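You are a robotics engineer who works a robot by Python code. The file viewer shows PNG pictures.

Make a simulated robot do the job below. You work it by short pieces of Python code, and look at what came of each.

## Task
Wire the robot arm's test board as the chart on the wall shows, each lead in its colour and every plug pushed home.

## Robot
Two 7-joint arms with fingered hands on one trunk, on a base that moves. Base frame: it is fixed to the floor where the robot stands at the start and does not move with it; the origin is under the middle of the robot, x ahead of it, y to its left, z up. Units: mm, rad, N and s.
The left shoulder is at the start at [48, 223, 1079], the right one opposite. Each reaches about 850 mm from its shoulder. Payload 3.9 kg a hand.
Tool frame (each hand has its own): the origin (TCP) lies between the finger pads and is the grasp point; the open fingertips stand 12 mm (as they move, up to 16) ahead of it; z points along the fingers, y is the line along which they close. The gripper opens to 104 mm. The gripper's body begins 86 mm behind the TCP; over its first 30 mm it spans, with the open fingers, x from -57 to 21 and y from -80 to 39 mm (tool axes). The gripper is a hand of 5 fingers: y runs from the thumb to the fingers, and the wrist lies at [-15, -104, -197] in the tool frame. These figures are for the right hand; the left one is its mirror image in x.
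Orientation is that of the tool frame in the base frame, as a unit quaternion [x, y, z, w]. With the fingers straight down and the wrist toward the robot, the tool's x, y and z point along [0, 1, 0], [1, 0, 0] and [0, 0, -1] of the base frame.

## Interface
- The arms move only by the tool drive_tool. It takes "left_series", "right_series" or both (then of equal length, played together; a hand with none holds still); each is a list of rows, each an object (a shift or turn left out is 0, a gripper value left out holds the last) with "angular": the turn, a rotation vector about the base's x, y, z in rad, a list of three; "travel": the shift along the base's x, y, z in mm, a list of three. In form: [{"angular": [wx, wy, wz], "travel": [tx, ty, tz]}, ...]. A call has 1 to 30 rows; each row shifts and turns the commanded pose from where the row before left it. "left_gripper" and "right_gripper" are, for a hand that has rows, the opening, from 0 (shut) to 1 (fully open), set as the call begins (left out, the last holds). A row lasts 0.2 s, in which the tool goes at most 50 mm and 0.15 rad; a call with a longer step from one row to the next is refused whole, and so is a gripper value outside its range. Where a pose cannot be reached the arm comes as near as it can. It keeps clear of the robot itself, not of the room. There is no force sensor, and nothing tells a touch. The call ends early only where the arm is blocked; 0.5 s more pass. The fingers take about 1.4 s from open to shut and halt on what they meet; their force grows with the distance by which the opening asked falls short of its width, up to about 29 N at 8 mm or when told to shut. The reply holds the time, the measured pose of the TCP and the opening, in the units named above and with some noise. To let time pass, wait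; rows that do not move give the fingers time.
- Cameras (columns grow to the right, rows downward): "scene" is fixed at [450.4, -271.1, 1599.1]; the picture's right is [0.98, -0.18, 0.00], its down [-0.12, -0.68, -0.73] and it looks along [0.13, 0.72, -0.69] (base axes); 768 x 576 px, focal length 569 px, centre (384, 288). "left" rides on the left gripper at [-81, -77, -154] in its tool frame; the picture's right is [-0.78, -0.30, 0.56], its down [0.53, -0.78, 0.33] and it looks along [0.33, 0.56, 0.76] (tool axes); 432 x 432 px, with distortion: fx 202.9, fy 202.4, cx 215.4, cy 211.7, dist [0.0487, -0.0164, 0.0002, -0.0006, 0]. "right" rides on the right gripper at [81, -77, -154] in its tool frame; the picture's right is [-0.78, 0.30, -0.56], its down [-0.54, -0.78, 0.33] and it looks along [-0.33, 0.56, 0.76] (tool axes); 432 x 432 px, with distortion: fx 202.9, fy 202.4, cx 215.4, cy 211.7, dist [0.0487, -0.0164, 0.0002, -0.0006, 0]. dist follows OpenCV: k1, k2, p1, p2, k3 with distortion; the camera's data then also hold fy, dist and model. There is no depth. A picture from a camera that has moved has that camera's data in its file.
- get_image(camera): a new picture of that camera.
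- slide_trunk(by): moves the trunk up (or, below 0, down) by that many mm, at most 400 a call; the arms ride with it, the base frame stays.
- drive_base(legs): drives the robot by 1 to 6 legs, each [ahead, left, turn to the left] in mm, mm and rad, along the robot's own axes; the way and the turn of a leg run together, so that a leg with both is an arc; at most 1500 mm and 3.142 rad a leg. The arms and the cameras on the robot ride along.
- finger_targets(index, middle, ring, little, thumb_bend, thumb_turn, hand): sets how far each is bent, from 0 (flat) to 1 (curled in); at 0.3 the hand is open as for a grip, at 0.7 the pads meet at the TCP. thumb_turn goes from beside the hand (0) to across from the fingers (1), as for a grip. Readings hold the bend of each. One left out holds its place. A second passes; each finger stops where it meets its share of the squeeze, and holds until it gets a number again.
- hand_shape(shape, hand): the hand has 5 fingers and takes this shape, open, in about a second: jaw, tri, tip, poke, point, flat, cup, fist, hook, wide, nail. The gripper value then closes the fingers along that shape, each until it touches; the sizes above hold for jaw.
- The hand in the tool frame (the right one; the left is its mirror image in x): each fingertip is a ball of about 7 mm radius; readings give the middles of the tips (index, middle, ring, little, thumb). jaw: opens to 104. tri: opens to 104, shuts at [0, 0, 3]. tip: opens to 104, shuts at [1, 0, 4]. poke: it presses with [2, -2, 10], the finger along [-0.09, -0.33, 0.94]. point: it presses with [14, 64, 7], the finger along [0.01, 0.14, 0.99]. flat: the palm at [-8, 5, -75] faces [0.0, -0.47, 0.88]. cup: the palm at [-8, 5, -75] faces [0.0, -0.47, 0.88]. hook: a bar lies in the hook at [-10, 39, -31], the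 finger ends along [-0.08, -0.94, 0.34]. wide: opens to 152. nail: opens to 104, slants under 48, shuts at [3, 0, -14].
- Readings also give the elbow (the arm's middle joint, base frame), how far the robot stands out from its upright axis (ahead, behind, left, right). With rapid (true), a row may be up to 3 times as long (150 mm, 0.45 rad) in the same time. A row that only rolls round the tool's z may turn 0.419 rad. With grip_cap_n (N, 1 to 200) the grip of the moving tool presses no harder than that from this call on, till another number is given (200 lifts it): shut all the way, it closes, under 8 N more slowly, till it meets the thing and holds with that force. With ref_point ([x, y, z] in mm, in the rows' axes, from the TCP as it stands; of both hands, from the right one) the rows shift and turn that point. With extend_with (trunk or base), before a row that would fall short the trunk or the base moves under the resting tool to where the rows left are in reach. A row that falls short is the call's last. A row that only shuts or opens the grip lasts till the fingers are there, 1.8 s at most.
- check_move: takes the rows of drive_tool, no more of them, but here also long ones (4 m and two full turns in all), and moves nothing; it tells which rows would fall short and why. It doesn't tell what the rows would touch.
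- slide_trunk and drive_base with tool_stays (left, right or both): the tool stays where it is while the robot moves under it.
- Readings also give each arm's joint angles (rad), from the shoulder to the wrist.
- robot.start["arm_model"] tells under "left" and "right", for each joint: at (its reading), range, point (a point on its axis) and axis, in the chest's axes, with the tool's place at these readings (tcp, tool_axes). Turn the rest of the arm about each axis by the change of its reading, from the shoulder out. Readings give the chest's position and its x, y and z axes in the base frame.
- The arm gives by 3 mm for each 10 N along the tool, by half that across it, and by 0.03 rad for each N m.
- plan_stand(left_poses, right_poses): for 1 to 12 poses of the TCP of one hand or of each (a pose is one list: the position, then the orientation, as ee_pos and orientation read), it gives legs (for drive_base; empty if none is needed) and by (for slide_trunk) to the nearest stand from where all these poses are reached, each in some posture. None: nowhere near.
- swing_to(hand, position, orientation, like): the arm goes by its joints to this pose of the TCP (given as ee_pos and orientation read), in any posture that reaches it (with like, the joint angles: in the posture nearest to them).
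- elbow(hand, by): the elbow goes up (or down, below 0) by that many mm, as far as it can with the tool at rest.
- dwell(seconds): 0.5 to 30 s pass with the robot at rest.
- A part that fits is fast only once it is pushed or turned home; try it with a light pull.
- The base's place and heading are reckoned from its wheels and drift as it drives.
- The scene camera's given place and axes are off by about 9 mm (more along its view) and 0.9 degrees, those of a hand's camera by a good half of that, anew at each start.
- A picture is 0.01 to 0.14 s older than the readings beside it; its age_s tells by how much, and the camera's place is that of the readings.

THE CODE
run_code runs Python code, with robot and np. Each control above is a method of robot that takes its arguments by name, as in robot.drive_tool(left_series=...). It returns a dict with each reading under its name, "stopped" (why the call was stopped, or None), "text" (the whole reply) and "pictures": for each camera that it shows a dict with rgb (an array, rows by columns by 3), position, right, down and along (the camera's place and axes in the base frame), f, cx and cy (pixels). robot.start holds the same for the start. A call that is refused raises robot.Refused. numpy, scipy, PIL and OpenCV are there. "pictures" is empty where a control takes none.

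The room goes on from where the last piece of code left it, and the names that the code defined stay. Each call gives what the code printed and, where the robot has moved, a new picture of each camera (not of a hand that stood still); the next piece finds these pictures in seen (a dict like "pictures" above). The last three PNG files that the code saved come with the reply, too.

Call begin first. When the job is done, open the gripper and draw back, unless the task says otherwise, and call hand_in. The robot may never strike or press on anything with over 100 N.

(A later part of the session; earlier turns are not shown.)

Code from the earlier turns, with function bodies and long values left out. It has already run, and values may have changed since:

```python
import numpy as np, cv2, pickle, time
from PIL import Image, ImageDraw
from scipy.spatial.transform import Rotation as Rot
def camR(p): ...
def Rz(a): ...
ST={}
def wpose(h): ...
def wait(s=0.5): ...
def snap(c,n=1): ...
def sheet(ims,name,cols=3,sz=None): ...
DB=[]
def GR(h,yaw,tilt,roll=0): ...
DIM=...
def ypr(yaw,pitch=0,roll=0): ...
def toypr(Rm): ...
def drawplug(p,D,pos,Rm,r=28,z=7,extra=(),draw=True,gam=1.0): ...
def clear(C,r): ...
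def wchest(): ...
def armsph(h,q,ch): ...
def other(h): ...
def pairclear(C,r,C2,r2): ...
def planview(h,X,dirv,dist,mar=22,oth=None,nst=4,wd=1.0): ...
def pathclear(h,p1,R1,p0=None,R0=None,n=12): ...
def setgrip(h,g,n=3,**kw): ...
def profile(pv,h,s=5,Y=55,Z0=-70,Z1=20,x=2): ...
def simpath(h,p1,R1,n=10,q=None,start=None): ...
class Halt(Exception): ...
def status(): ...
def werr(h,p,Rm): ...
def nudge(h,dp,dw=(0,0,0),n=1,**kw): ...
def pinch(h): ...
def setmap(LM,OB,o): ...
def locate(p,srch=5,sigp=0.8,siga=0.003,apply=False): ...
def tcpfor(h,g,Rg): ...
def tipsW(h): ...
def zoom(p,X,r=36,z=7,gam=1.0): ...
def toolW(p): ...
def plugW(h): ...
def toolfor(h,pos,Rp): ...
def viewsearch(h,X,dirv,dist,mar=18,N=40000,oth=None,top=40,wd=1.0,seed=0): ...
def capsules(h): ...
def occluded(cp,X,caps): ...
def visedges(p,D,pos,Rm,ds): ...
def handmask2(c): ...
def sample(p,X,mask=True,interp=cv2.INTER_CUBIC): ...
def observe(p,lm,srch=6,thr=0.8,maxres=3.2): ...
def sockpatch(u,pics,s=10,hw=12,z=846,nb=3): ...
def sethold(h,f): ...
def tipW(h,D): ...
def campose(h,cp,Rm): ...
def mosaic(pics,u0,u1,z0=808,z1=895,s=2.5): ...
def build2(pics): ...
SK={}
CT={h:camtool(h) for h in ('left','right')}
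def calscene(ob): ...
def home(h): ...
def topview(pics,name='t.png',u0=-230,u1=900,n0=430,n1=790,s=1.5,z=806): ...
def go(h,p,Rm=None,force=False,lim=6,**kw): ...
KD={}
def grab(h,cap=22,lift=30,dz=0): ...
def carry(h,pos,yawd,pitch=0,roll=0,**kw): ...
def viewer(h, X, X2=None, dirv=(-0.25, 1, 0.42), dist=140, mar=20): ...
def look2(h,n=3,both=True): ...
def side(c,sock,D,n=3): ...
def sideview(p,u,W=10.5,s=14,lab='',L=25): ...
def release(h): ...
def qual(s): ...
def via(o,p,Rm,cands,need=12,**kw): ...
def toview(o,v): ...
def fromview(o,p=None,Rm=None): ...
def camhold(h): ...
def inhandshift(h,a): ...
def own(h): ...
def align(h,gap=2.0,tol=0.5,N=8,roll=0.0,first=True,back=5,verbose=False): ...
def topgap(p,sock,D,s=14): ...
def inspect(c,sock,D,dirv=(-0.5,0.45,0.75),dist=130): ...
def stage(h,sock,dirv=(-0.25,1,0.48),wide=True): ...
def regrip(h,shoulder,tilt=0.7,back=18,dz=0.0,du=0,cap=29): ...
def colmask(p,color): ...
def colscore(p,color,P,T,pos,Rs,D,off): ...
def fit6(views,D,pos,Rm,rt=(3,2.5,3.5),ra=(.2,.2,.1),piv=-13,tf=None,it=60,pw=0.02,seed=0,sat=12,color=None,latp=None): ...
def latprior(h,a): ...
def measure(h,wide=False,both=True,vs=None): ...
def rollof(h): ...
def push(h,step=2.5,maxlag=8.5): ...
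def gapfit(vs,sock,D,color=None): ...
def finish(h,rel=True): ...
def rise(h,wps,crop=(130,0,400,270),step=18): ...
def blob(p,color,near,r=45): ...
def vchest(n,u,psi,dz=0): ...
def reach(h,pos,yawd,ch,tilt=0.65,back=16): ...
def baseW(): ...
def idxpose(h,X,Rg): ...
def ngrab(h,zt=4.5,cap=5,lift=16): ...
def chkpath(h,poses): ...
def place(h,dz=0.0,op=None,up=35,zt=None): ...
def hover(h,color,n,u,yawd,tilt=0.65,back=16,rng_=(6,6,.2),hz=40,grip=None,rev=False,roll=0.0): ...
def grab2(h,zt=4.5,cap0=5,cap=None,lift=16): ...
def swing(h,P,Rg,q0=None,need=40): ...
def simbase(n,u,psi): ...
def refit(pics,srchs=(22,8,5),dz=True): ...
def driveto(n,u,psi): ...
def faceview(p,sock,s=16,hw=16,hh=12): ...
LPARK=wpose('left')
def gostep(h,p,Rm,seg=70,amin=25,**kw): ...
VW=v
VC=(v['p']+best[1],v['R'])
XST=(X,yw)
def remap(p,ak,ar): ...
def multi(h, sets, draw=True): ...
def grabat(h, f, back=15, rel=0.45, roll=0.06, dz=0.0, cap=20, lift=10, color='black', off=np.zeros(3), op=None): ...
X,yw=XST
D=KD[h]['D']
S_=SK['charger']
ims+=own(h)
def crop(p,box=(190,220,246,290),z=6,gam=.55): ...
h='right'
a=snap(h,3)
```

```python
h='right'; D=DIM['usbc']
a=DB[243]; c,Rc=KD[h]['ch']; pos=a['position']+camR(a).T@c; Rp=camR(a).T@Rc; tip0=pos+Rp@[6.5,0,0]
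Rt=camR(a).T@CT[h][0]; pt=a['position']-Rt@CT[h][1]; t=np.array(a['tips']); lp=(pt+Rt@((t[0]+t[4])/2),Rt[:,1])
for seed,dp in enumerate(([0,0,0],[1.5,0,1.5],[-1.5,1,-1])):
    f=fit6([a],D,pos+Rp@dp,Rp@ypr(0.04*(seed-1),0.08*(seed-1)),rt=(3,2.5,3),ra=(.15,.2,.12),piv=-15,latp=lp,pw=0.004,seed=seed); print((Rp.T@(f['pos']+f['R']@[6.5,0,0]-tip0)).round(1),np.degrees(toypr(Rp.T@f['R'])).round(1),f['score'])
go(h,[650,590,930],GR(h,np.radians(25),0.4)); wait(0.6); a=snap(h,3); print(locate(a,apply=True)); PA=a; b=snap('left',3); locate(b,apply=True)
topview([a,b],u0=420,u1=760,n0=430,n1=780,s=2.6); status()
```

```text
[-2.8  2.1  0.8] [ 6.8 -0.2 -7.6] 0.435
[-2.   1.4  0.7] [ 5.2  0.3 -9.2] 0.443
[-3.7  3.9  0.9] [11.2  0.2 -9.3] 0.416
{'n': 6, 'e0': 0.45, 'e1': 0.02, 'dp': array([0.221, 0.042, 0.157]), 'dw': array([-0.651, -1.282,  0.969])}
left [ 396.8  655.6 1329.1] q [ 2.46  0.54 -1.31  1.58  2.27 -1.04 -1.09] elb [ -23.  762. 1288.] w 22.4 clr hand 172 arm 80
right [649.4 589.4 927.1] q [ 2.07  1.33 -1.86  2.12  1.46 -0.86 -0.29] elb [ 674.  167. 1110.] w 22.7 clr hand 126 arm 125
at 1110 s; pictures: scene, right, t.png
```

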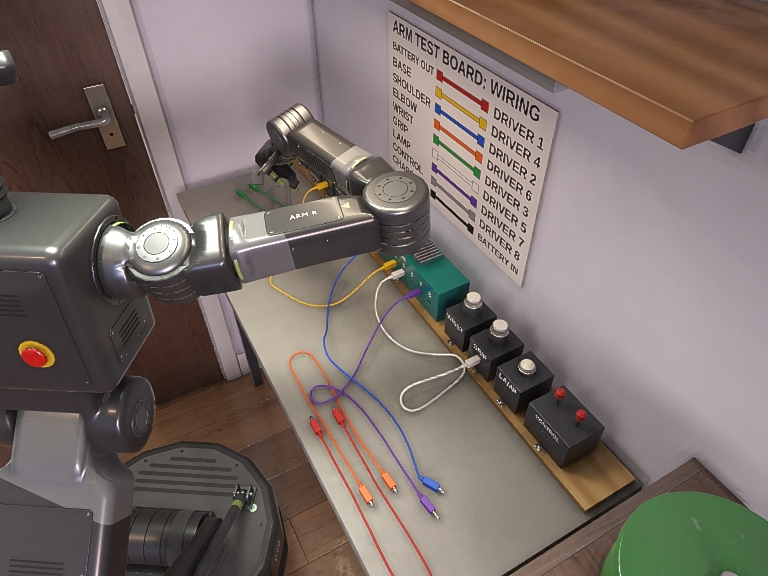

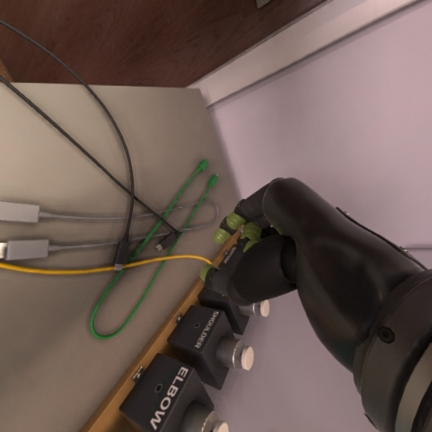

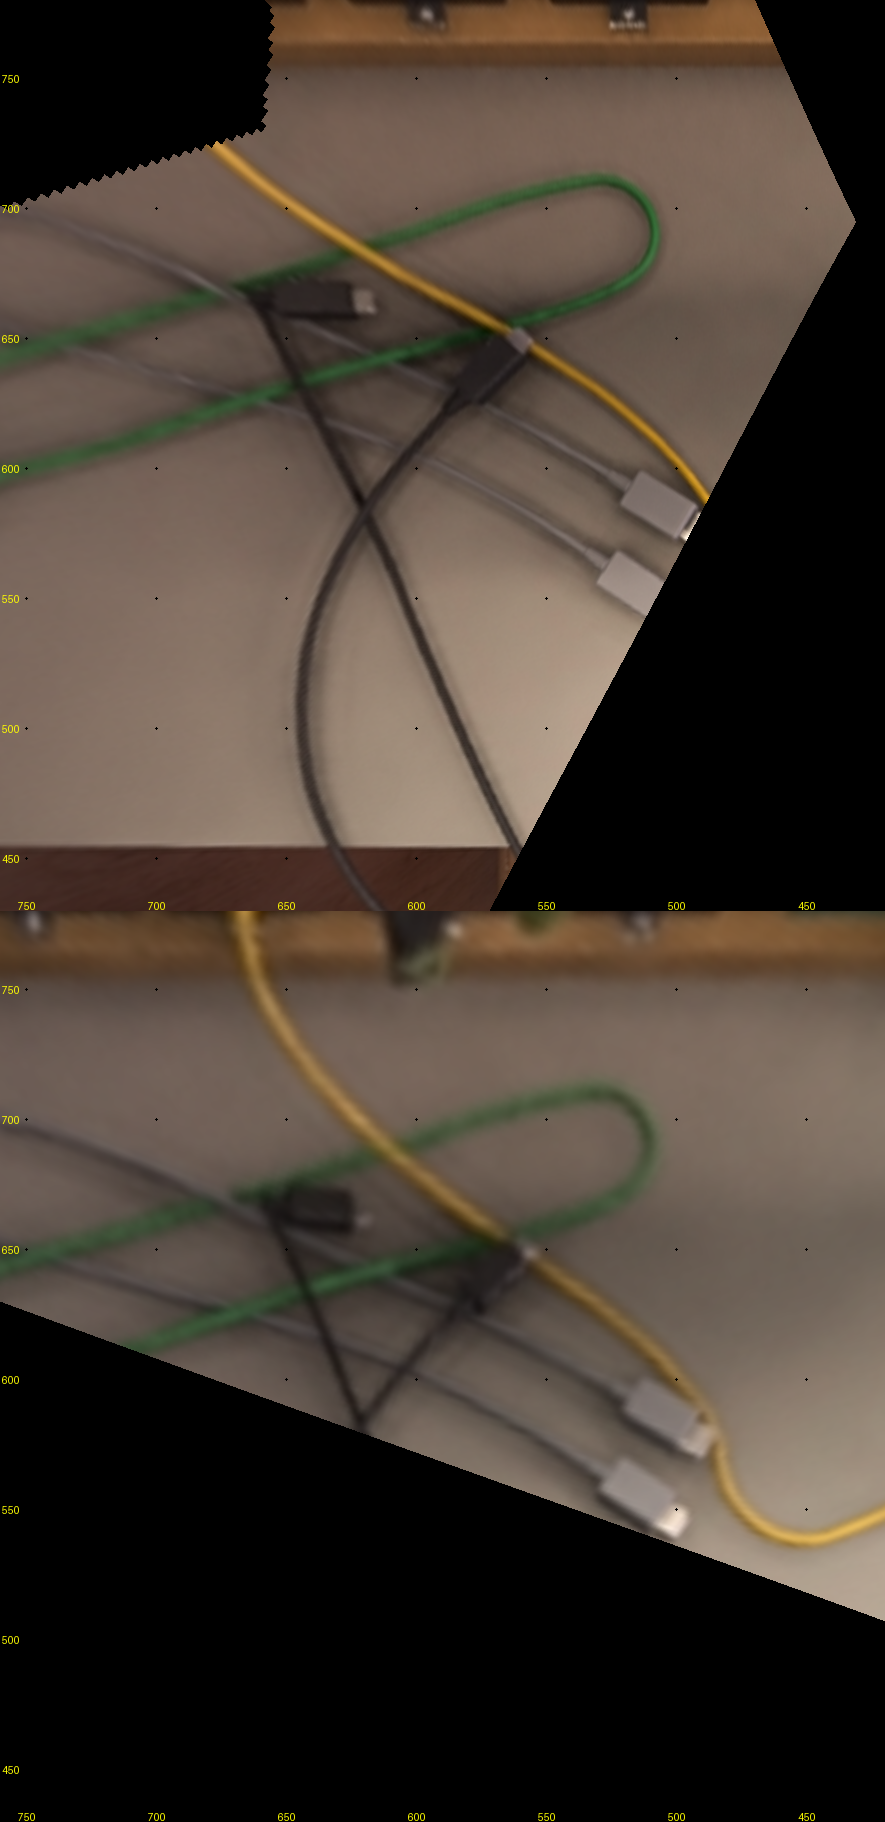

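```python
h='right'; D=DIM['usbc']; Rg=GR(h,np.radians(-43),0.6,0.05)
T=(tcpfor(h,[634,575,850],Rg),Rg); print(chkpath(h,[T]),simpath(h,*T)); go(h,*T,step=20); wait(0.6); a=snap(h,3); a['caps']=capsules(h); l=locate(a,apply=True); print(l)
out=[]
for seed in range(2):
    f=fit6([a,PA],D,[645,563,810],ypr(np.radians(-43),0.08),rt=(5,5,3),ra=(.35,.2,.2),piv=-10,pw=0.005,seed=seed); print(f['pos'].round(1),np.degrees(toypr(f['R'])).round(1),f['score']); out.append(f)
f=FB=max(out,key=lambda f:f['score'])
sheet([drawplug(p,D,f['pos'],f['R'],r=36,z=7,gam=.7,draw=d) for d in (True,False) for p in (a,PA)],'g.png',2); status()
```

```text
every row is in reach {'hand': 53, 'tips': 41, 'arm': 112, 'pair': 259, 'err': 0.0, 'q': array([ 1.816,  0.782, -1.935,  2.176,  0.758, -1.834,  1.378])}
{'n': 24, 'e0': 0.8, 'e1': 0.09, 'dp': array([ 0.157, -1.232, -0.577]), 'dw': array([-1.207,  0.714,  4.076])}
[646.3 561.4 807.7] [-45.6   2.2   3.6] 0.319
[646.3 561.5 807.7] [-45.7   2.1   3.3] 0.319
left [ 396.2  656.2 1329. ] q [ 2.47  0.53 -1.3   1.57  2.28 -1.04 -1.08] elb [ -22.  765. 1283.] w 22.4 clr hand 173 arm 80
right [635.2 577.2 853.6] q [ 1.87  0.78 -1.98  2.18  0.79 -1.81  1.38] elb [ 678.  347. 1111.] w 22.7 clr hand 55 arm 123
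at 1113 s; pictures: scene, right, g.png
```

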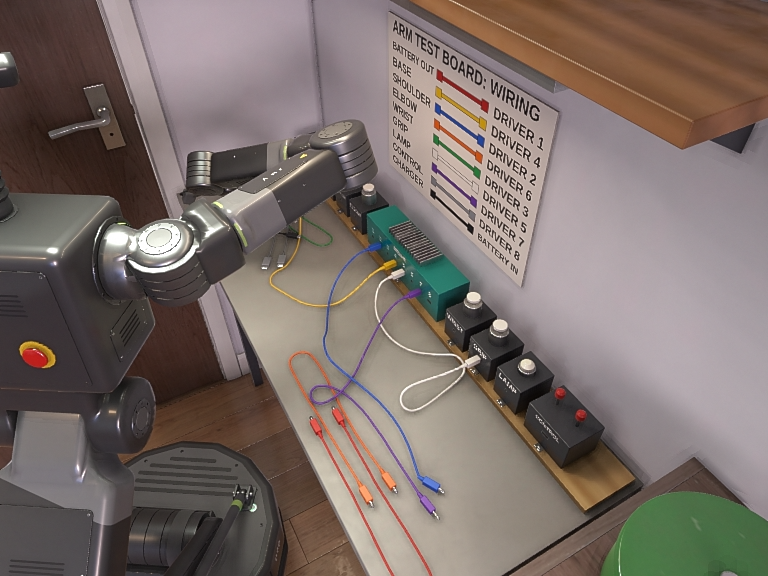

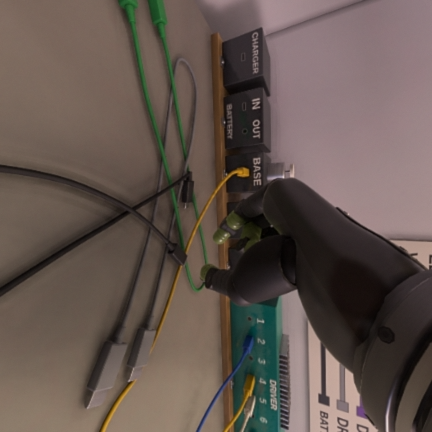

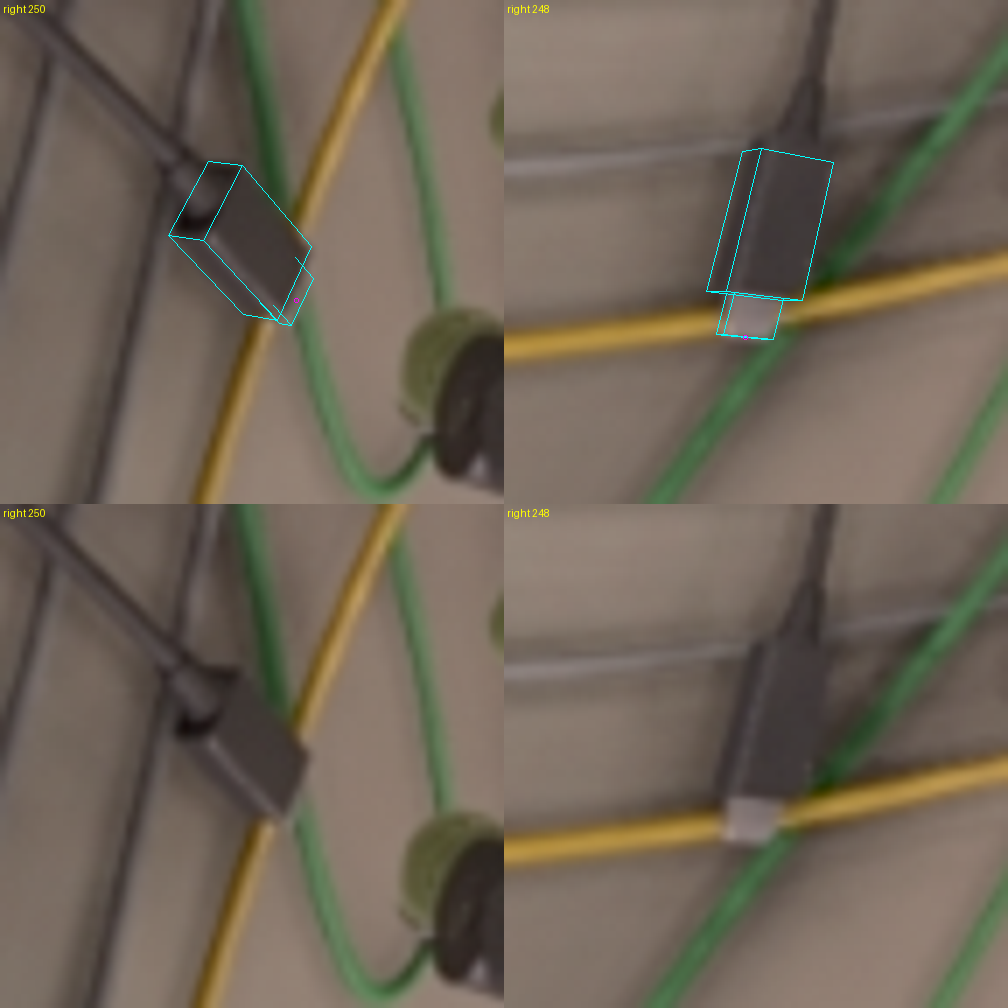

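```python
h='right'
FB2=dict(FB,R=ypr(np.radians(-45.6),0.02,0))
ims=grabat(h,FB2,back=16,rel=0.45,roll=0.05,dz=-0.8,cap=7,lift=12,off=np.array([0.3,-0.6,-0.4]),op=0.145); sheet(ims,'g.png'); status()
```

```text
tips [[646.5, 583.2, 807.9], [626.7, 560.2, 808.3]] want [634.8 573.5 807. ]
closed 2.6 [[642.4, 578.7, 807.3], [626.4, 561.0, 808.8]] in plug [-13.7  -2.9   0.3]
lifted 4.7 [0.8, 8.6, 4.9] [-0.6, -14.7, 2.6]
left [ 396.1  655.4 1329.6] q [ 2.47  0.53 -1.31  1.57  2.27 -1.04 -1.09] elb [ -26.  761. 1287.] w 22.4 clr hand 173 arm 81
right [631.8 574.3 822.4] q [ 1.8   0.84 -1.98  2.19  0.72 -1.71  1.49] elb [ 685.  332. 1095.] w 4.7 clr hand 27 arm 117
at 1123 s; pictures: scene, right, g.png
```

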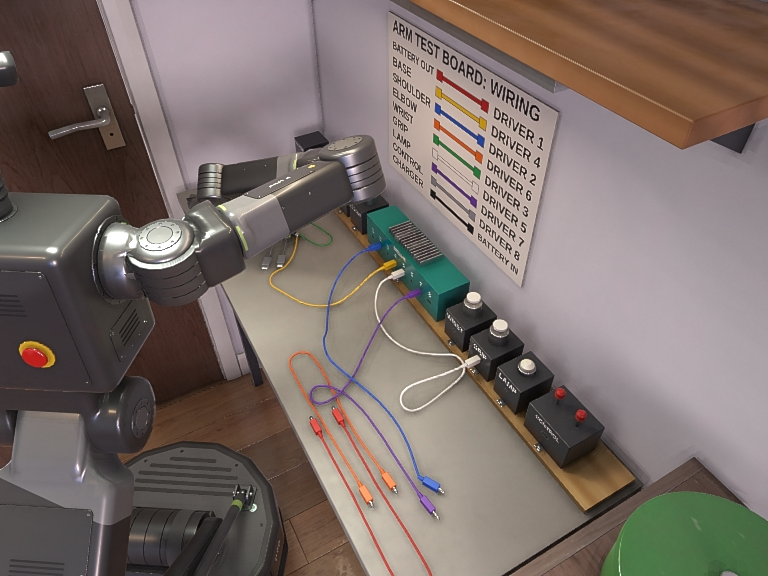

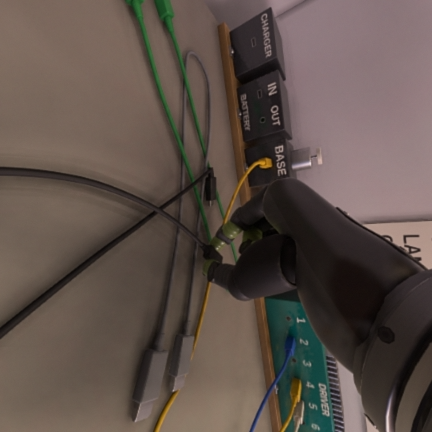

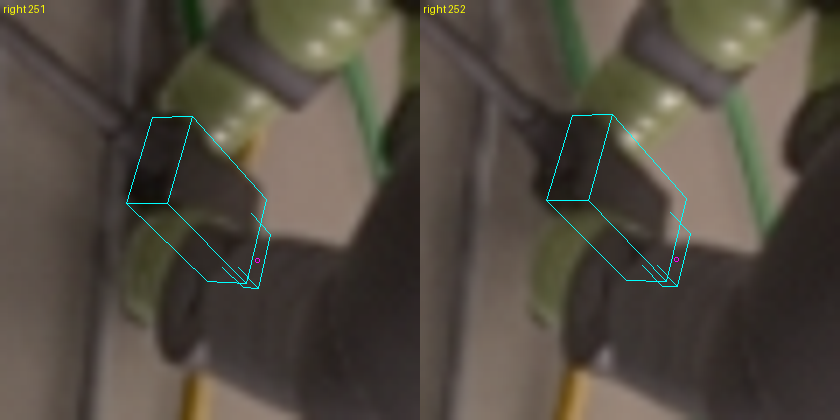

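```python
h='right'; D=KD[h]['D']
for P,y,pt in (([690,560,824],-25,0.1),([742,562,826],0,0.28)):
    carry(h,P,y,pt,step=8,lim=0); print(ST[h+'_width'])
    if ST[h+'_width']<2: raise Halt('lost')
wait(0.5); a=snap(h,3); a['caps']=capsules(h); print(locate(a,apply=True))
f=fit6([a],D,*plugW(h),rt=(3,2,4),ra=(.35,.3,.15),piv=-14,latp=latprior(h,a),pw=0.01); print(f['pos'].round(1),np.degrees(toypr(f['R'])).round(1),f['score'],plugW(h)[0].round(1),tipsW(h).round(1))
sheet([drawplug(a,D,f['pos'],f['R'],r=36,z=7,gam=.7,draw=d) for d in (True,False)],'g.png'); status()
```

```text
5.0
5.0
{'n': 3, 'e0': 0.65, 'e1': 0.04, 'dp': array([-0.183, -0.203, -0.252]), 'dw': array([-0.237,  0.852, -0.504])}
[740.5 561.6 827.7] [ -2.8  22.5 -11.1] 0.238 [742.1 561.3 826.2] [[728.  573.5 822.2]
 [730.3 550.  824.2]]
left [ 396.5  654.9 1329.3] q [ 2.47  0.53 -1.3   1.57  2.28 -1.05 -1.09] elb [ -25.  761. 1285.] w 22.4 clr hand 172 arm 80
right [725.5 564.6 825.9] q [ 1.91  1.31 -2.18  2.2   0.28 -0.92  0.65] elb [ 681.  180. 1085.] w 5.0 clr hand 26 arm 120
at 1127 s; pictures: scene, right, g.png
```

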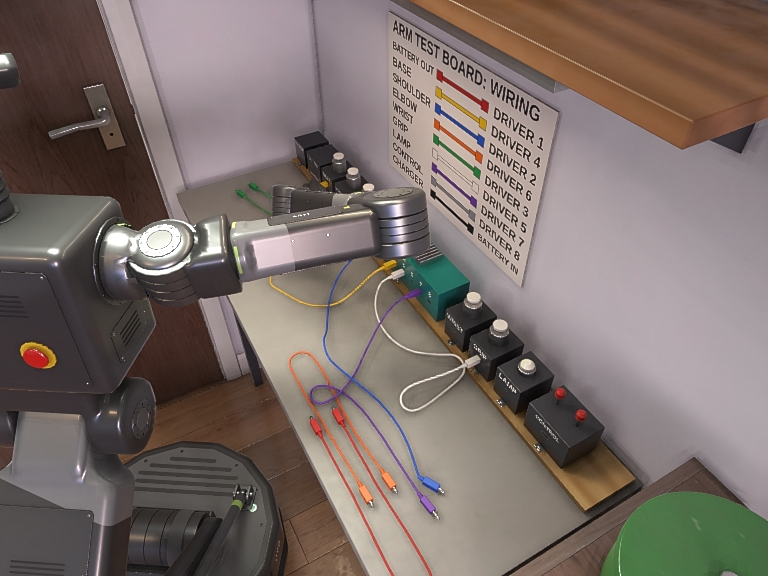

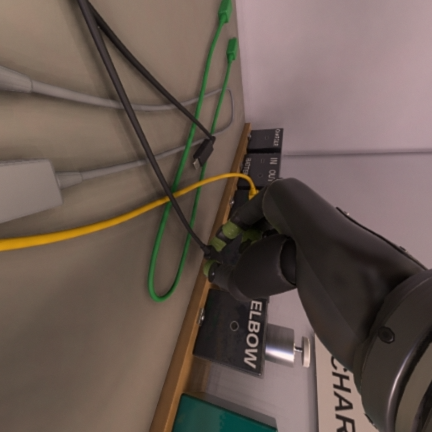

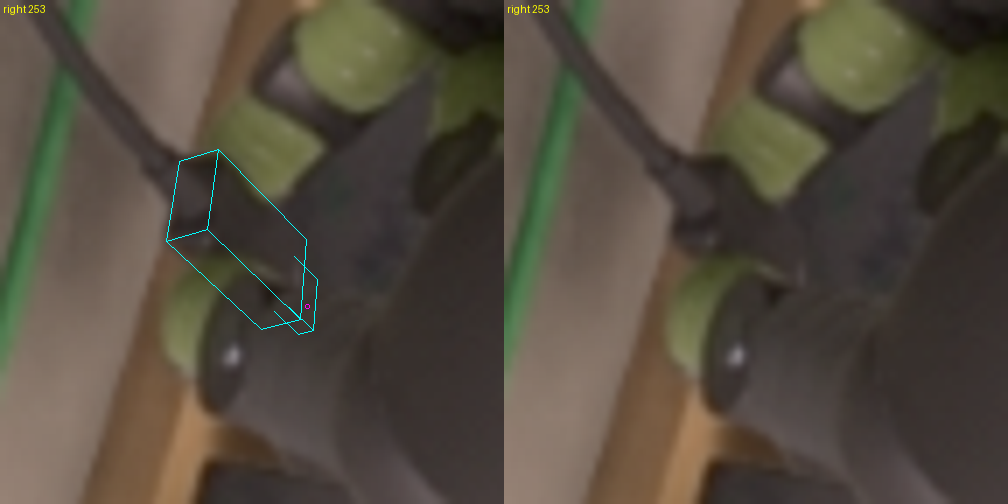

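```python
src='''
def stripmeasure(h,u):
    D=DIM['usbc']; Rg=GR(h,0,0.6,0.03); go(h,tcpfor(h,[728,u-8,852],Rg),Rg,step=10,lim=0); wait(0.6); a1=snap(h,3); a1['caps']=capsules(h); l1=locate(a1,apply=True)
    Rg=GR(h,np.radians(-18),0.6,0.03); go(h,tcpfor(h,[712,u+42,852],Rg),Rg,step=12); wait(0.6); a2=snap(h,3); a2['caps']=capsules(h); l2=locate(a2,apply=True); print(l1,l2)
    out=[]
    for seed in range(2):
        f=fit6([a1,a2],D,[757,u,815.5],ypr(0,0.28),rt=(5,6,2.5),ra=(.25,.15,.3),piv=-5,pw=0.005,seed=seed); print(f['pos'].round(1),np.degrees(toypr(f['R'])).round(1),f['score']); out.append(f)
    f=max(out,key=lambda f:f['score']); return f,[drawplug(p,D,f['pos'],f['R'],r=36,z=7,gam=.7) for p in (a1,a2)]
'''
open('h28.py','w').write(src); exec(src)
h='right'
nudge(h,[16.5,0,-3],n=4); nudge(h,[0,0,-7],n=3); print(tipsW(h).round(1),plugW(h)[0].round(1)); setgrip(h,0.2,7); nudge(h,[-6,0,24],n=4)
FB,ims=stripmeasure(h,562); sheet(ims,'g.png')
```

```text
[[744.5 576.4 813.1]
 [746.9 552.9 815.3]] [758.6 564.2 817.1]
None {'n': 12, 'e0': 0.93, 'e1': 0.06, 'dp': array([-0.25 , -0.835, -0.734]), 'dw': array([0.85 , 1.431, 2.653])}
[756.5 563.7 814.9] [-1.8 16.5 -3.5] 0.346
[756.5 563.8 814.9] [-1.6 16.7 -4.2] 0.346
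at 1137 s; pictures: scene, right, g.png
```

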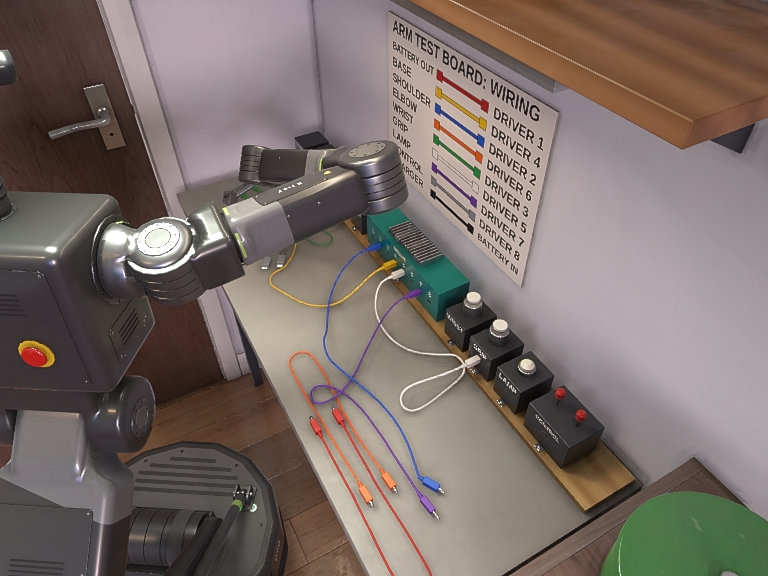

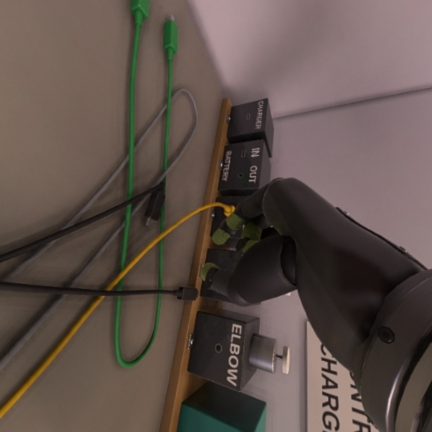

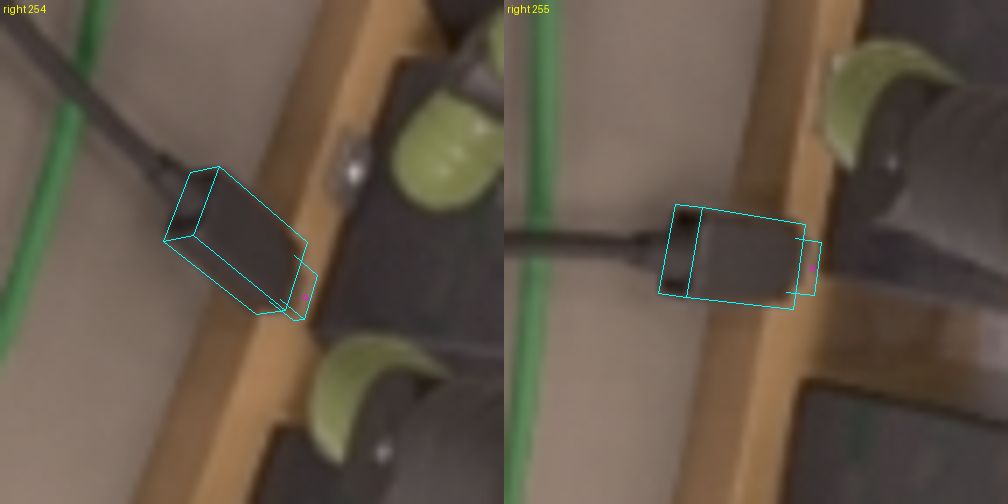

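```python
h='right'; D=DIM['usbc']; Rg=GR(h,0,0.7,0.03); go(h,tcpfor(h,[730,565,848],Rg),Rg,step=10)
FB['R']=ypr(np.radians(-1.7),np.radians(16.5),0); FB['pos'][2]=814.7
ims=grabat(h,FB,back=15,rel=0.48,roll=0.07,dz=-0.8,cap=14,lift=8,off=np.array([-0.1,-0.5,-0.3]))
def held(h,lo=3.0):
    if ST[h+'_width']<lo: raise Halt('lost')
    return ST[h+'_width'],ST[h+'_fingertips'][0],ST[h+'_fingertips'][4]
carry(h,[730,562,822],0,0.1,step=6,lim=0); LOW=wpose(h); a=snap(h,2); cr=[crop(a)]; print(held(h))
print(simpath('left',*VC)); gostep('left',*VC); print(held(h)); s=simpath('left',VW['p'],VW['R']); print(s)
if s['pair']>15: gostep('left',VW['p'],VW['R'],step=20)
print(held(h)); wait(10); cr.append(crop(snap(h,2))); print(held(h)); sheet(ims+cr,'g.png',4); status()
print(simpath(h,*toolfor(h,XST[0],ypr(np.radians(XST[1])))))
```

```text
tips [[742.6, 582.2, 811.5], [740.9, 545.9, 809.2]] want [742.4 564.6 810. ]
closed 6.8 [[742.0, 574.4, 810.4], [740.9, 551.6, 810.3]] in plug [-15.8  -1.6  -0.1]
lifted 5.0 [1.0, 9.2, 3.5] [0.8, -13.4, 2.9]
(5.0, [1.5, 10.3, 3.8], [0.5, -11.8, 2.8])
{'hand': 55, 'tips': 132, 'arm': 78, 'pair': 215, 'err': 0.0, 'q': array([ 2.182, -0.105, -1.402,  0.882,  2.252, -0.998, -1.384])}
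left clear [80, 81, 88, 55]
(5.0, [1.5, 10.3, 3.8], [0.5, -11.8, 2.8])
{'hand': 72, 'tips': 90, 'arm': 56, 'pair': 66, 'err': 0.0, 'q': array([ 1.719, -0.185, -1.526,  0.745,  2.198, -0.775, -1.772])}
left clear [97, 91, 69, 56]
Traceback (most recent call last):
  File "code155", line 10, in <module>
    print(held(h)); wait(10); cr.append(crop(snap(h,2))); print(held(h)); sheet(ims+cr,'g.png',4); status()
          ~~~~^^^
  File "code155", line 5, in held
    if ST[h+'_width']<lo: raise Halt('lost')
                          ^^^^^^^^^^^^^^^^^^
Halt: lost
at 1158 s; pictures: scene, right, left
```

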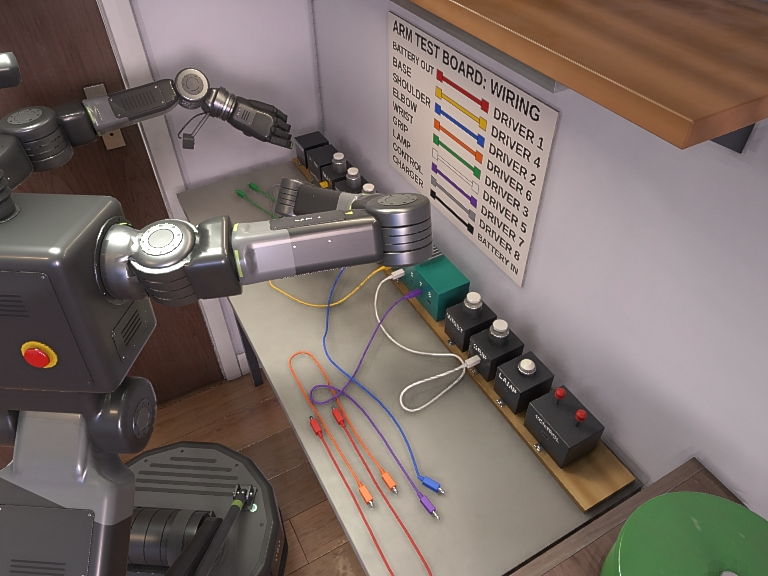

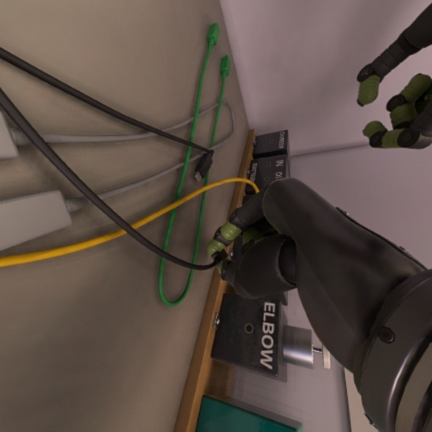

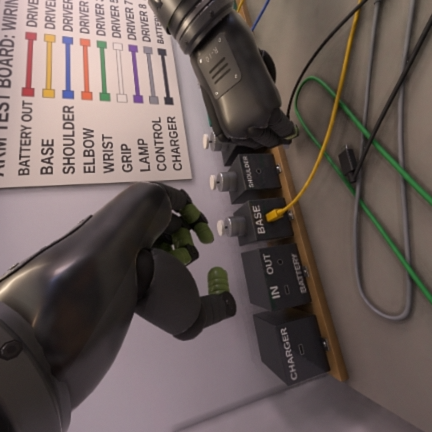

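```python
h='right'; a=snap(h,3); b=snap('left',3); print(ST['right_width'],ST['right_fingertips'],ST['right_bend'],ST['right_joint angles'],ST['chest position']); print(wpose(h)[0],LOW[0],Rot.from_matrix(wpose(h)[1]@LOW[1].T).as_rotvec())
sheet(ims+cr+[crop(a),zoom(b,tipsW(h).mean(0),r=24,z=8,gam=.55)],'g.png',5)
```

```text
1.9 [[3.4, 4.2, 3.0], [-7.6, -1.3, -58.5], [-25.3, -3.7, -64.9], [-36.6, -4.5, -70.2], [-14.2, -7.6, -0.3]] [0.71, 1.0, 1.0, 1.0, 0.68, 1.0] [1.888, 1.354, -2.103, 2.197, 0.457, -0.84, 0.593] [30.9, 383.3, 1082.9]
[712.156 562.561 822.1  ] [711.42  562.301 822.6  ] [0. 0. 0.]
at 1158 s; pictures: none, as the robot has not moved
```

View /workdir/runs/start0/g.png

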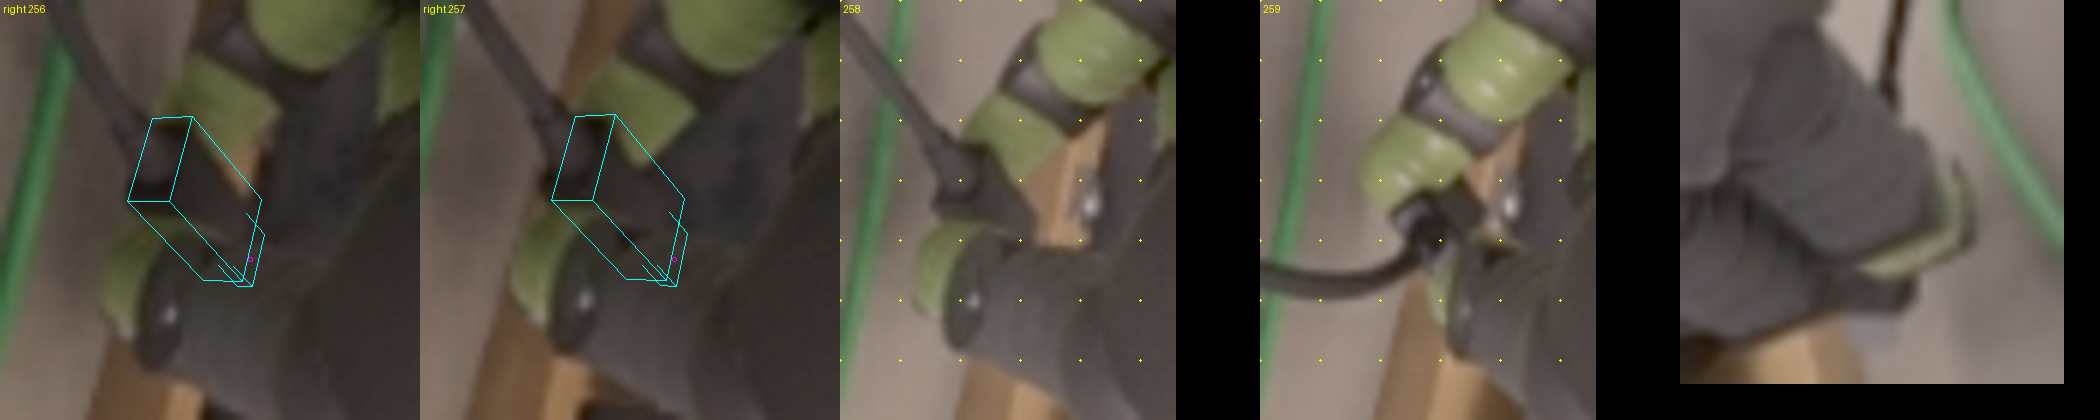

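```python
h='right'
setgrip(h,0.0,8,grip_cap_n=4); wait(0.6); print(ST['right_width'],ST['right_fingertips'],tipsW(h).round(1))
a=snap(h,3); b=snap('left',3); a['caps']=capsules(h); b['caps']=a['caps']; locate(a,apply=True); locate(b,apply=True)
sheet([zoom(a,tipsW(h).mean(0),r=36,z=8,gam=.55),zoom(b,tipsW(h).mean(0),r=24,z=12,gam=.55)],'g2.png')
```

```text
0.2 [[2.6, 8.6, 5.1], [-8.4, -2.6, -56.1], [-25.8, -5.5, -63.4], [-35.9, -5.7, -68.9], [-7.3, -13.4, 3.1]] [[712.8 571.6 816.8]
 [720.2 549.2 822.4]]
at 1161 s; pictures: scene, g2.png
```

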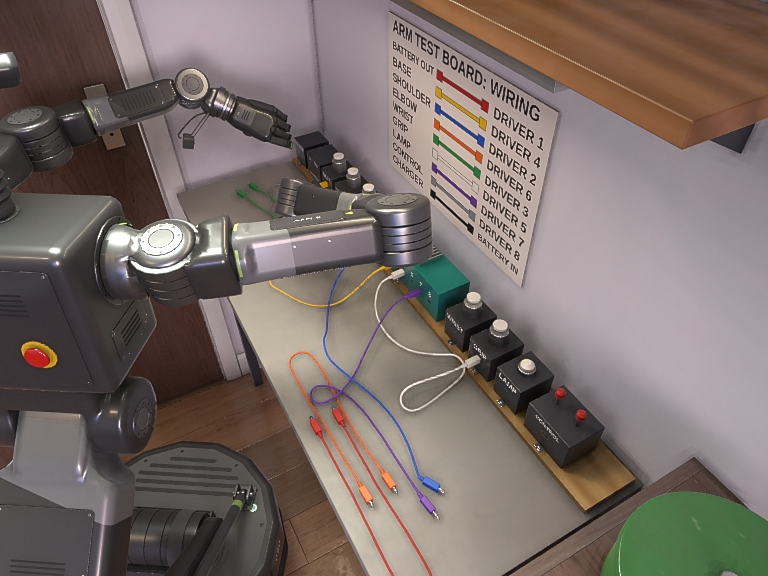

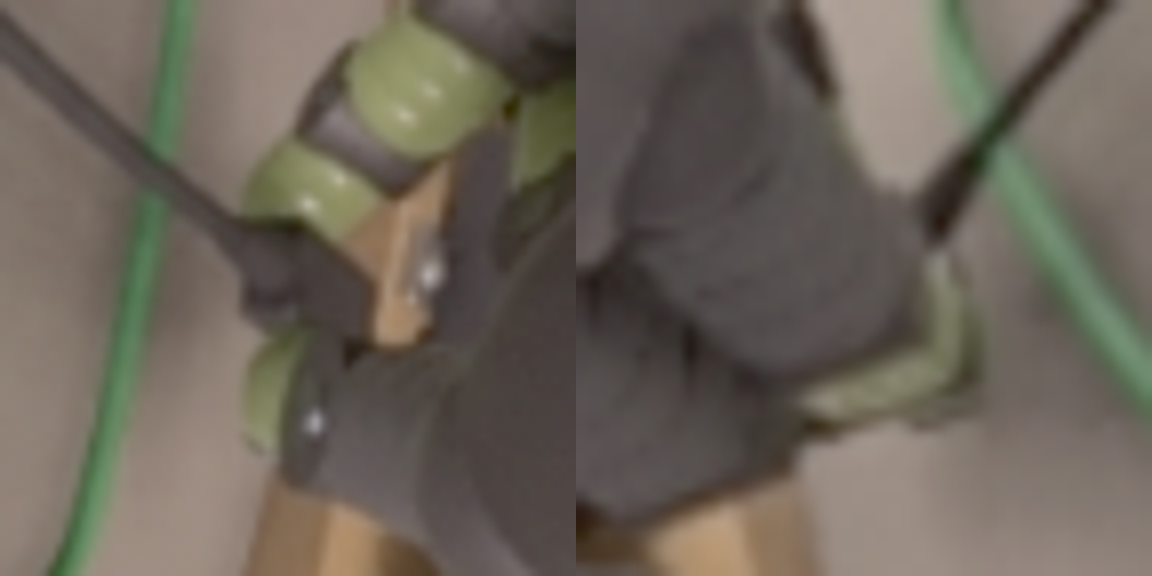

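```python
h='right'; D=KD[h]['D']; p,Rm=wpose(h); t=tipsW(h); c=t.mean(0)
f=fit6([a],D,c+ypr(0.2,0.1)@[15,0,0],ypr(0.2,0.1,-0.2),rt=(4,2,3),ra=(.35,.3,.25),piv=-15,latp=latprior(h,a),pw=0.01); print(f['pos'].round(1),np.degrees(toypr(f['R'])).round(1),f['score'],(f['R'].T@(c-f['pos'])).round(1))
im0=drawplug(a,D,f['pos'],f['R'],r=36,z=7,gam=.7); sethold(h,f)
Rp=ypr(0.0,0.26,toypr(f['R'])[2]); T=toolfor(h,[745,562,825],Rp); print(simpath(h,*T),np.arcsin(T[1][0,2]))
sheet([im0],'g.png')
```

```text
[728.2 564.9 821. ] [ 13.9   4.8 -23.7] 0.348 [-12.5  -1.3  -0.9]
{'hand': 23, 'tips': 10, 'arm': 111, 'pair': 65, 'err': 0.0, 'q': array([ 1.791,  1.197, -2.092,  2.205,  0.217, -1.226,  0.884])} 0.7549932793479912
at 1161 s; pictures: g.png
```

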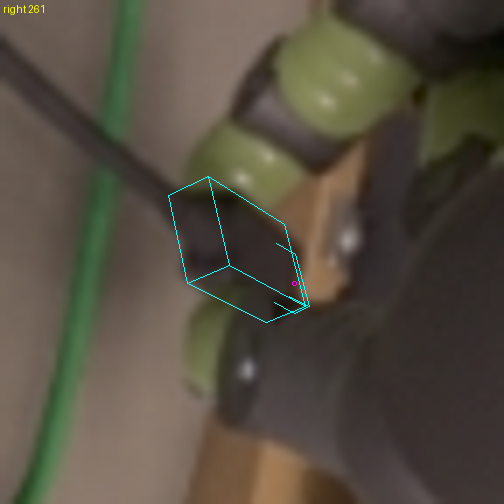

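```python
h='right'
Rp=ypr(0.0,0.26,-0.3); go(h,*toolfor(h,[745,562,826],Rp),step=6,lim=0); go(h,*toolfor(h,[757.5,562,823],Rp),step=4,lim=0); nudge(h,[0,0,-4.5],n=2); print(tipsW(h).round(1),plugW(h)[0].round(1),ST[h+'_width'])
setgrip(h,0.2,7); nudge(h,[-6,0,24],n=4); print(ST[h+'_fingertips'])
FB,ims=stripmeasure(h,562); sheet(ims,'g.png')
```

```text
[[743.3 571.5 814.2]
 [744.6 547.6 817.5]] [755.9 561.  819.6] 0.2
[[1.4, 17.9, 3.5], [-8.9, -4.1, -47.6], [-24.8, -7.0, -55.1], [-35.1, -9.2, -62.2], [-0.3, -18.0, 2.9]]
Traceback (most recent call last):
  File "code159", line 4, in <module>
    FB,ims=stripmeasure(h,562); sheet(ims,'g.png')
           ~~~~~~~~~~~~^^^^^^^
Halt: right path: {'hand': 38, 'tips': 35, 'arm': 108, 'pair': 3, 'err': 0.0, 'q': array([ 1.869,  1.057, -1.957,  2.101,  0.607, -1.285,  0.83 ])}
at 1169 s; pictures: scene, right
```

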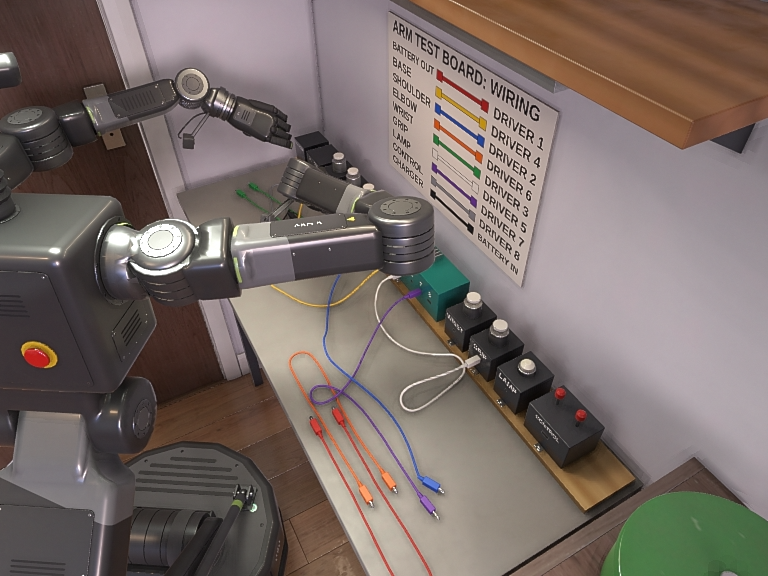

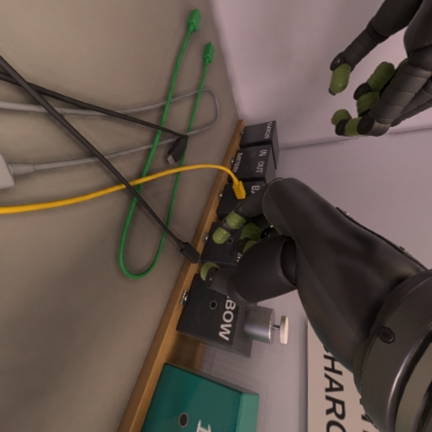

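```python
h='right'; D=DIM['usbc']
a1=snap(h,3); a1['caps']=capsules(h); print(locate(a1,apply=True)); b=snap('left',3); b['caps']=a1['caps']; print(locate(b,apply=True)); out=[]
for seed in range(2):
    f=fit6([a1,b],D,[757,561,815],ypr(0,0.28),rt=(4,6,1.5),ra=(.2,.1,.3),piv=-5,pw=0.005,seed=seed); print(f['pos'].round(1),np.degrees(toypr(f['R'])).round(1),f['score']); out.append(f)
FB=max(out,key=lambda f:f['score']); sheet([drawplug(p,D,FB['pos'],FB['R'],r=30,z=8,gam=.7) for p in (a1,b)],'g.png')
```

```text
None
{'n': 59, 'e0': 0.95, 'e1': 0.07, 'dp': array([-2.273, -2.167,  0.145]), 'dw': array([ 1.137, -1.474,  3.314])}
[758.  558.1 817. ] [-0.6 15.7  4. ] 0.307
[758.4 557.9 817.1] [-1.6 16.3  7.1] 0.307
at 1169 s; pictures: g.png
```

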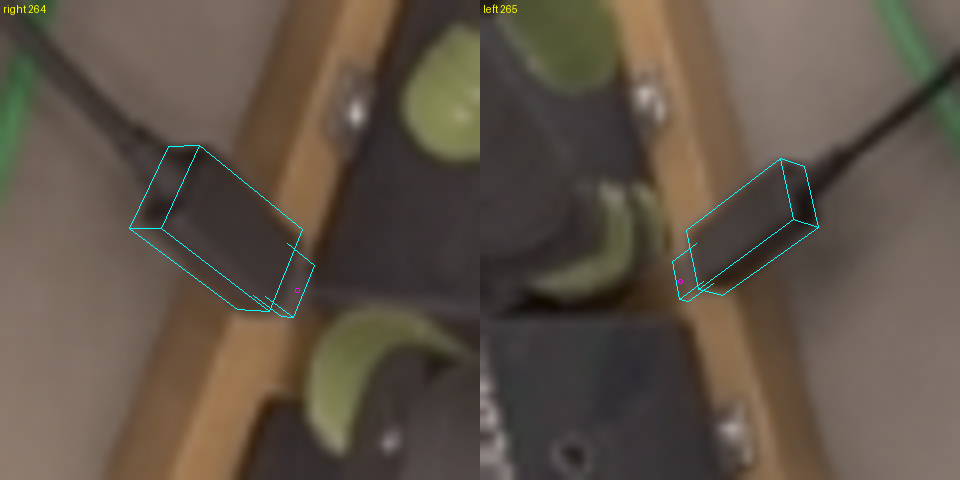

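```python
h='right'
FB['R']=ypr(np.radians(-1),np.radians(16),0); FB['pos'][2]=816.7
ims=grabat(h,FB,back=15,rel=0.48,roll=0.05,dz=-0.6,cap=7,lift=8,off=np.array([-0.1,-0.4,-0.2]))
carry(h,[730,560,822],0,0.1,step=6,lim=0); cr=[crop(snap(h,2))]; t0=ST['time']
for i in range(6):
    nudge(h,[0,-8,0],n=5); nudge(h,[0,8,0],n=5); print(round(ST['time']-t0,1),ST[h+'_width'],ST[h+'_fingertips'][0],ST[h+'_fingertips'][4])
    if abs(ST[h+'_fingertips'][4][0])>6: break
wait(0.5); cr.append(crop(snap(h,2))); sheet(ims+cr,'g.png',4)
```

```text
tips [[743.9, 575.3, 811.4], [744.7, 539.4, 811.2]] want [743.9 558.8 812.2]
closed 10.2 [[743.9, 568.5, 811.5], [744.2, 545.5, 811.1]] in plug [-15.   -1.8  -1.5]
lifted 10.0 [2.5, 11.1, 3.7] [-0.7, -11.3, 3.0]
2.6 10.6 [2.5, 11.1, 3.7] [1.2, -11.6, 1.9]
5.2 10.6 [2.5, 11.1, 3.7] [1.2, -11.6, 1.9]
8.0 10.6 [2.5, 11.1, 3.7] [1.2, -11.6, 1.9]
10.8 10.6 [2.5, 11.1, 3.7] [1.2, -11.6, 1.9]
13.5 9.7 [1.1, 10.9, 3.8] [0.7, -13.3, 2.7]
16.2 9.7 [1.1, 10.9, 3.8] [0.7, -13.3, 2.7]
at 1196 s; pictures: scene, right, g.png
```

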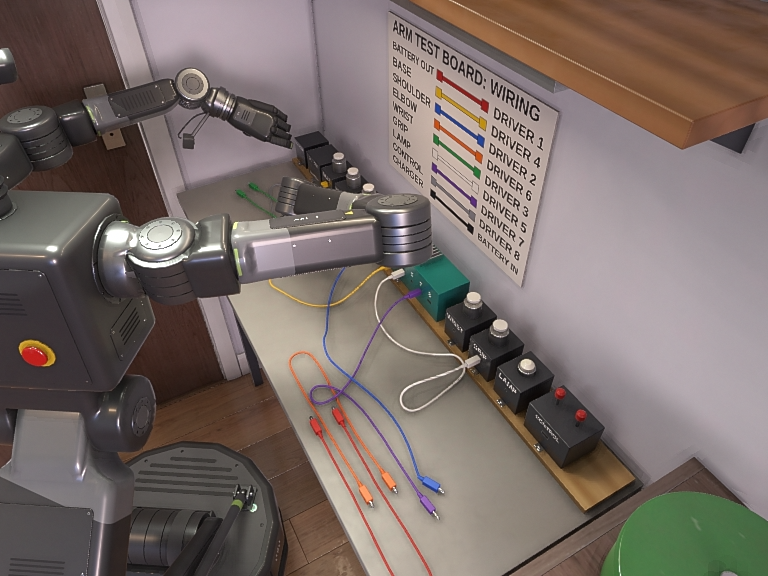

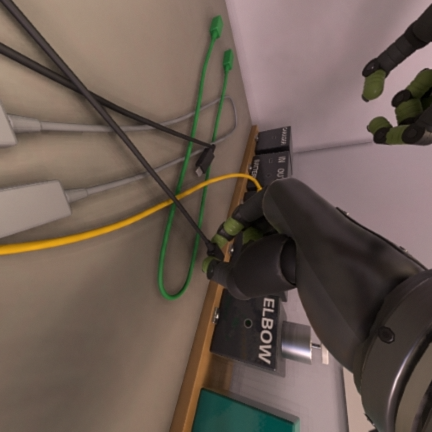

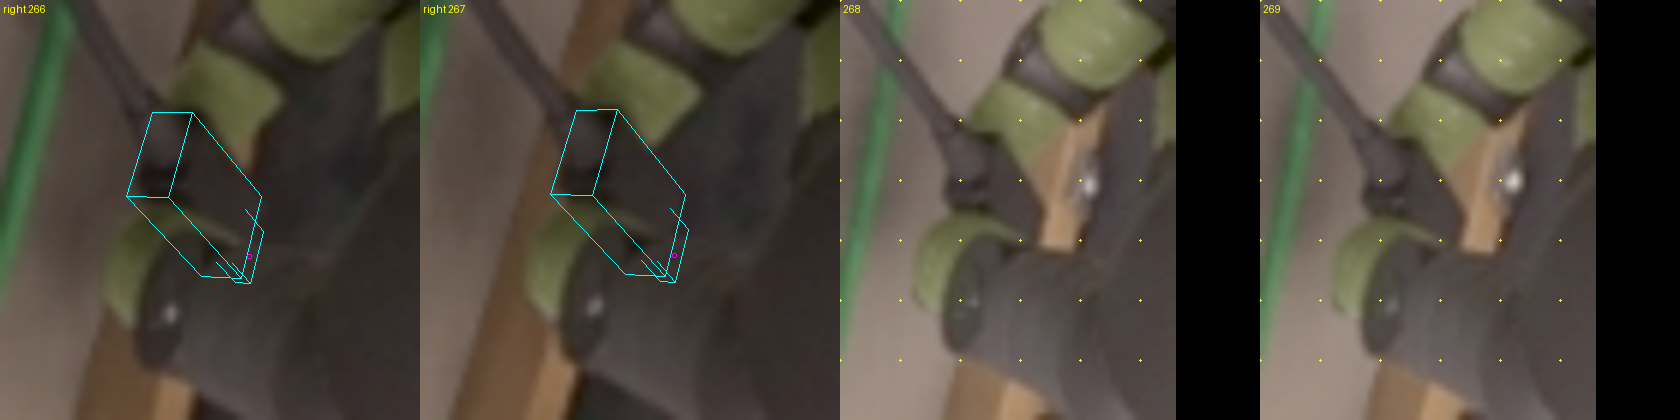

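```python
h='right'; X,yw=XST
carry(h,[680,570,880],20,step=14); print(held(h)); carry(h,X,yw,step=14); print(held(h))
ims=measure(h,wide=True); camhold(h); S1=KD[h]['vs']
carry(h,[680,570,880],20,step=16); carry(h,[715,562,828],0,0.0,step=12); print(held(h))
sheet(ims+[drawplug(p,D,*[(p0['position']+camR(p0).T@KD[h]['ch'][0],camR(p0).T@KD[h]['ch'][1]) for p0 in S1[:1]][0],r=40,z=7,gam=.65,draw=False) for p in S1],'g.png',2)
```

```text
(9.7, [1.1, 10.9, 3.8], [0.7, -13.3, 2.7])
(9.7, [1.1, 10.9, 3.8], [0.7, -13.3, 2.7])
right loc (5, 0.66, 0.06); left loc (38, 0.98, 0.07); tip [614.8 626.9 958.9] ypr [54.5 -2.6 -1.8] score 0.395 moved [-1.2  1.2 -1. ] tilt 0.25 pinch in plug [-17.   -0.   -1.2]
(8.4, [1.1, 10.9, 3.8], [-0.1, -11.9, 2.6])
at 1204 s; pictures: scene, right, g.png
```

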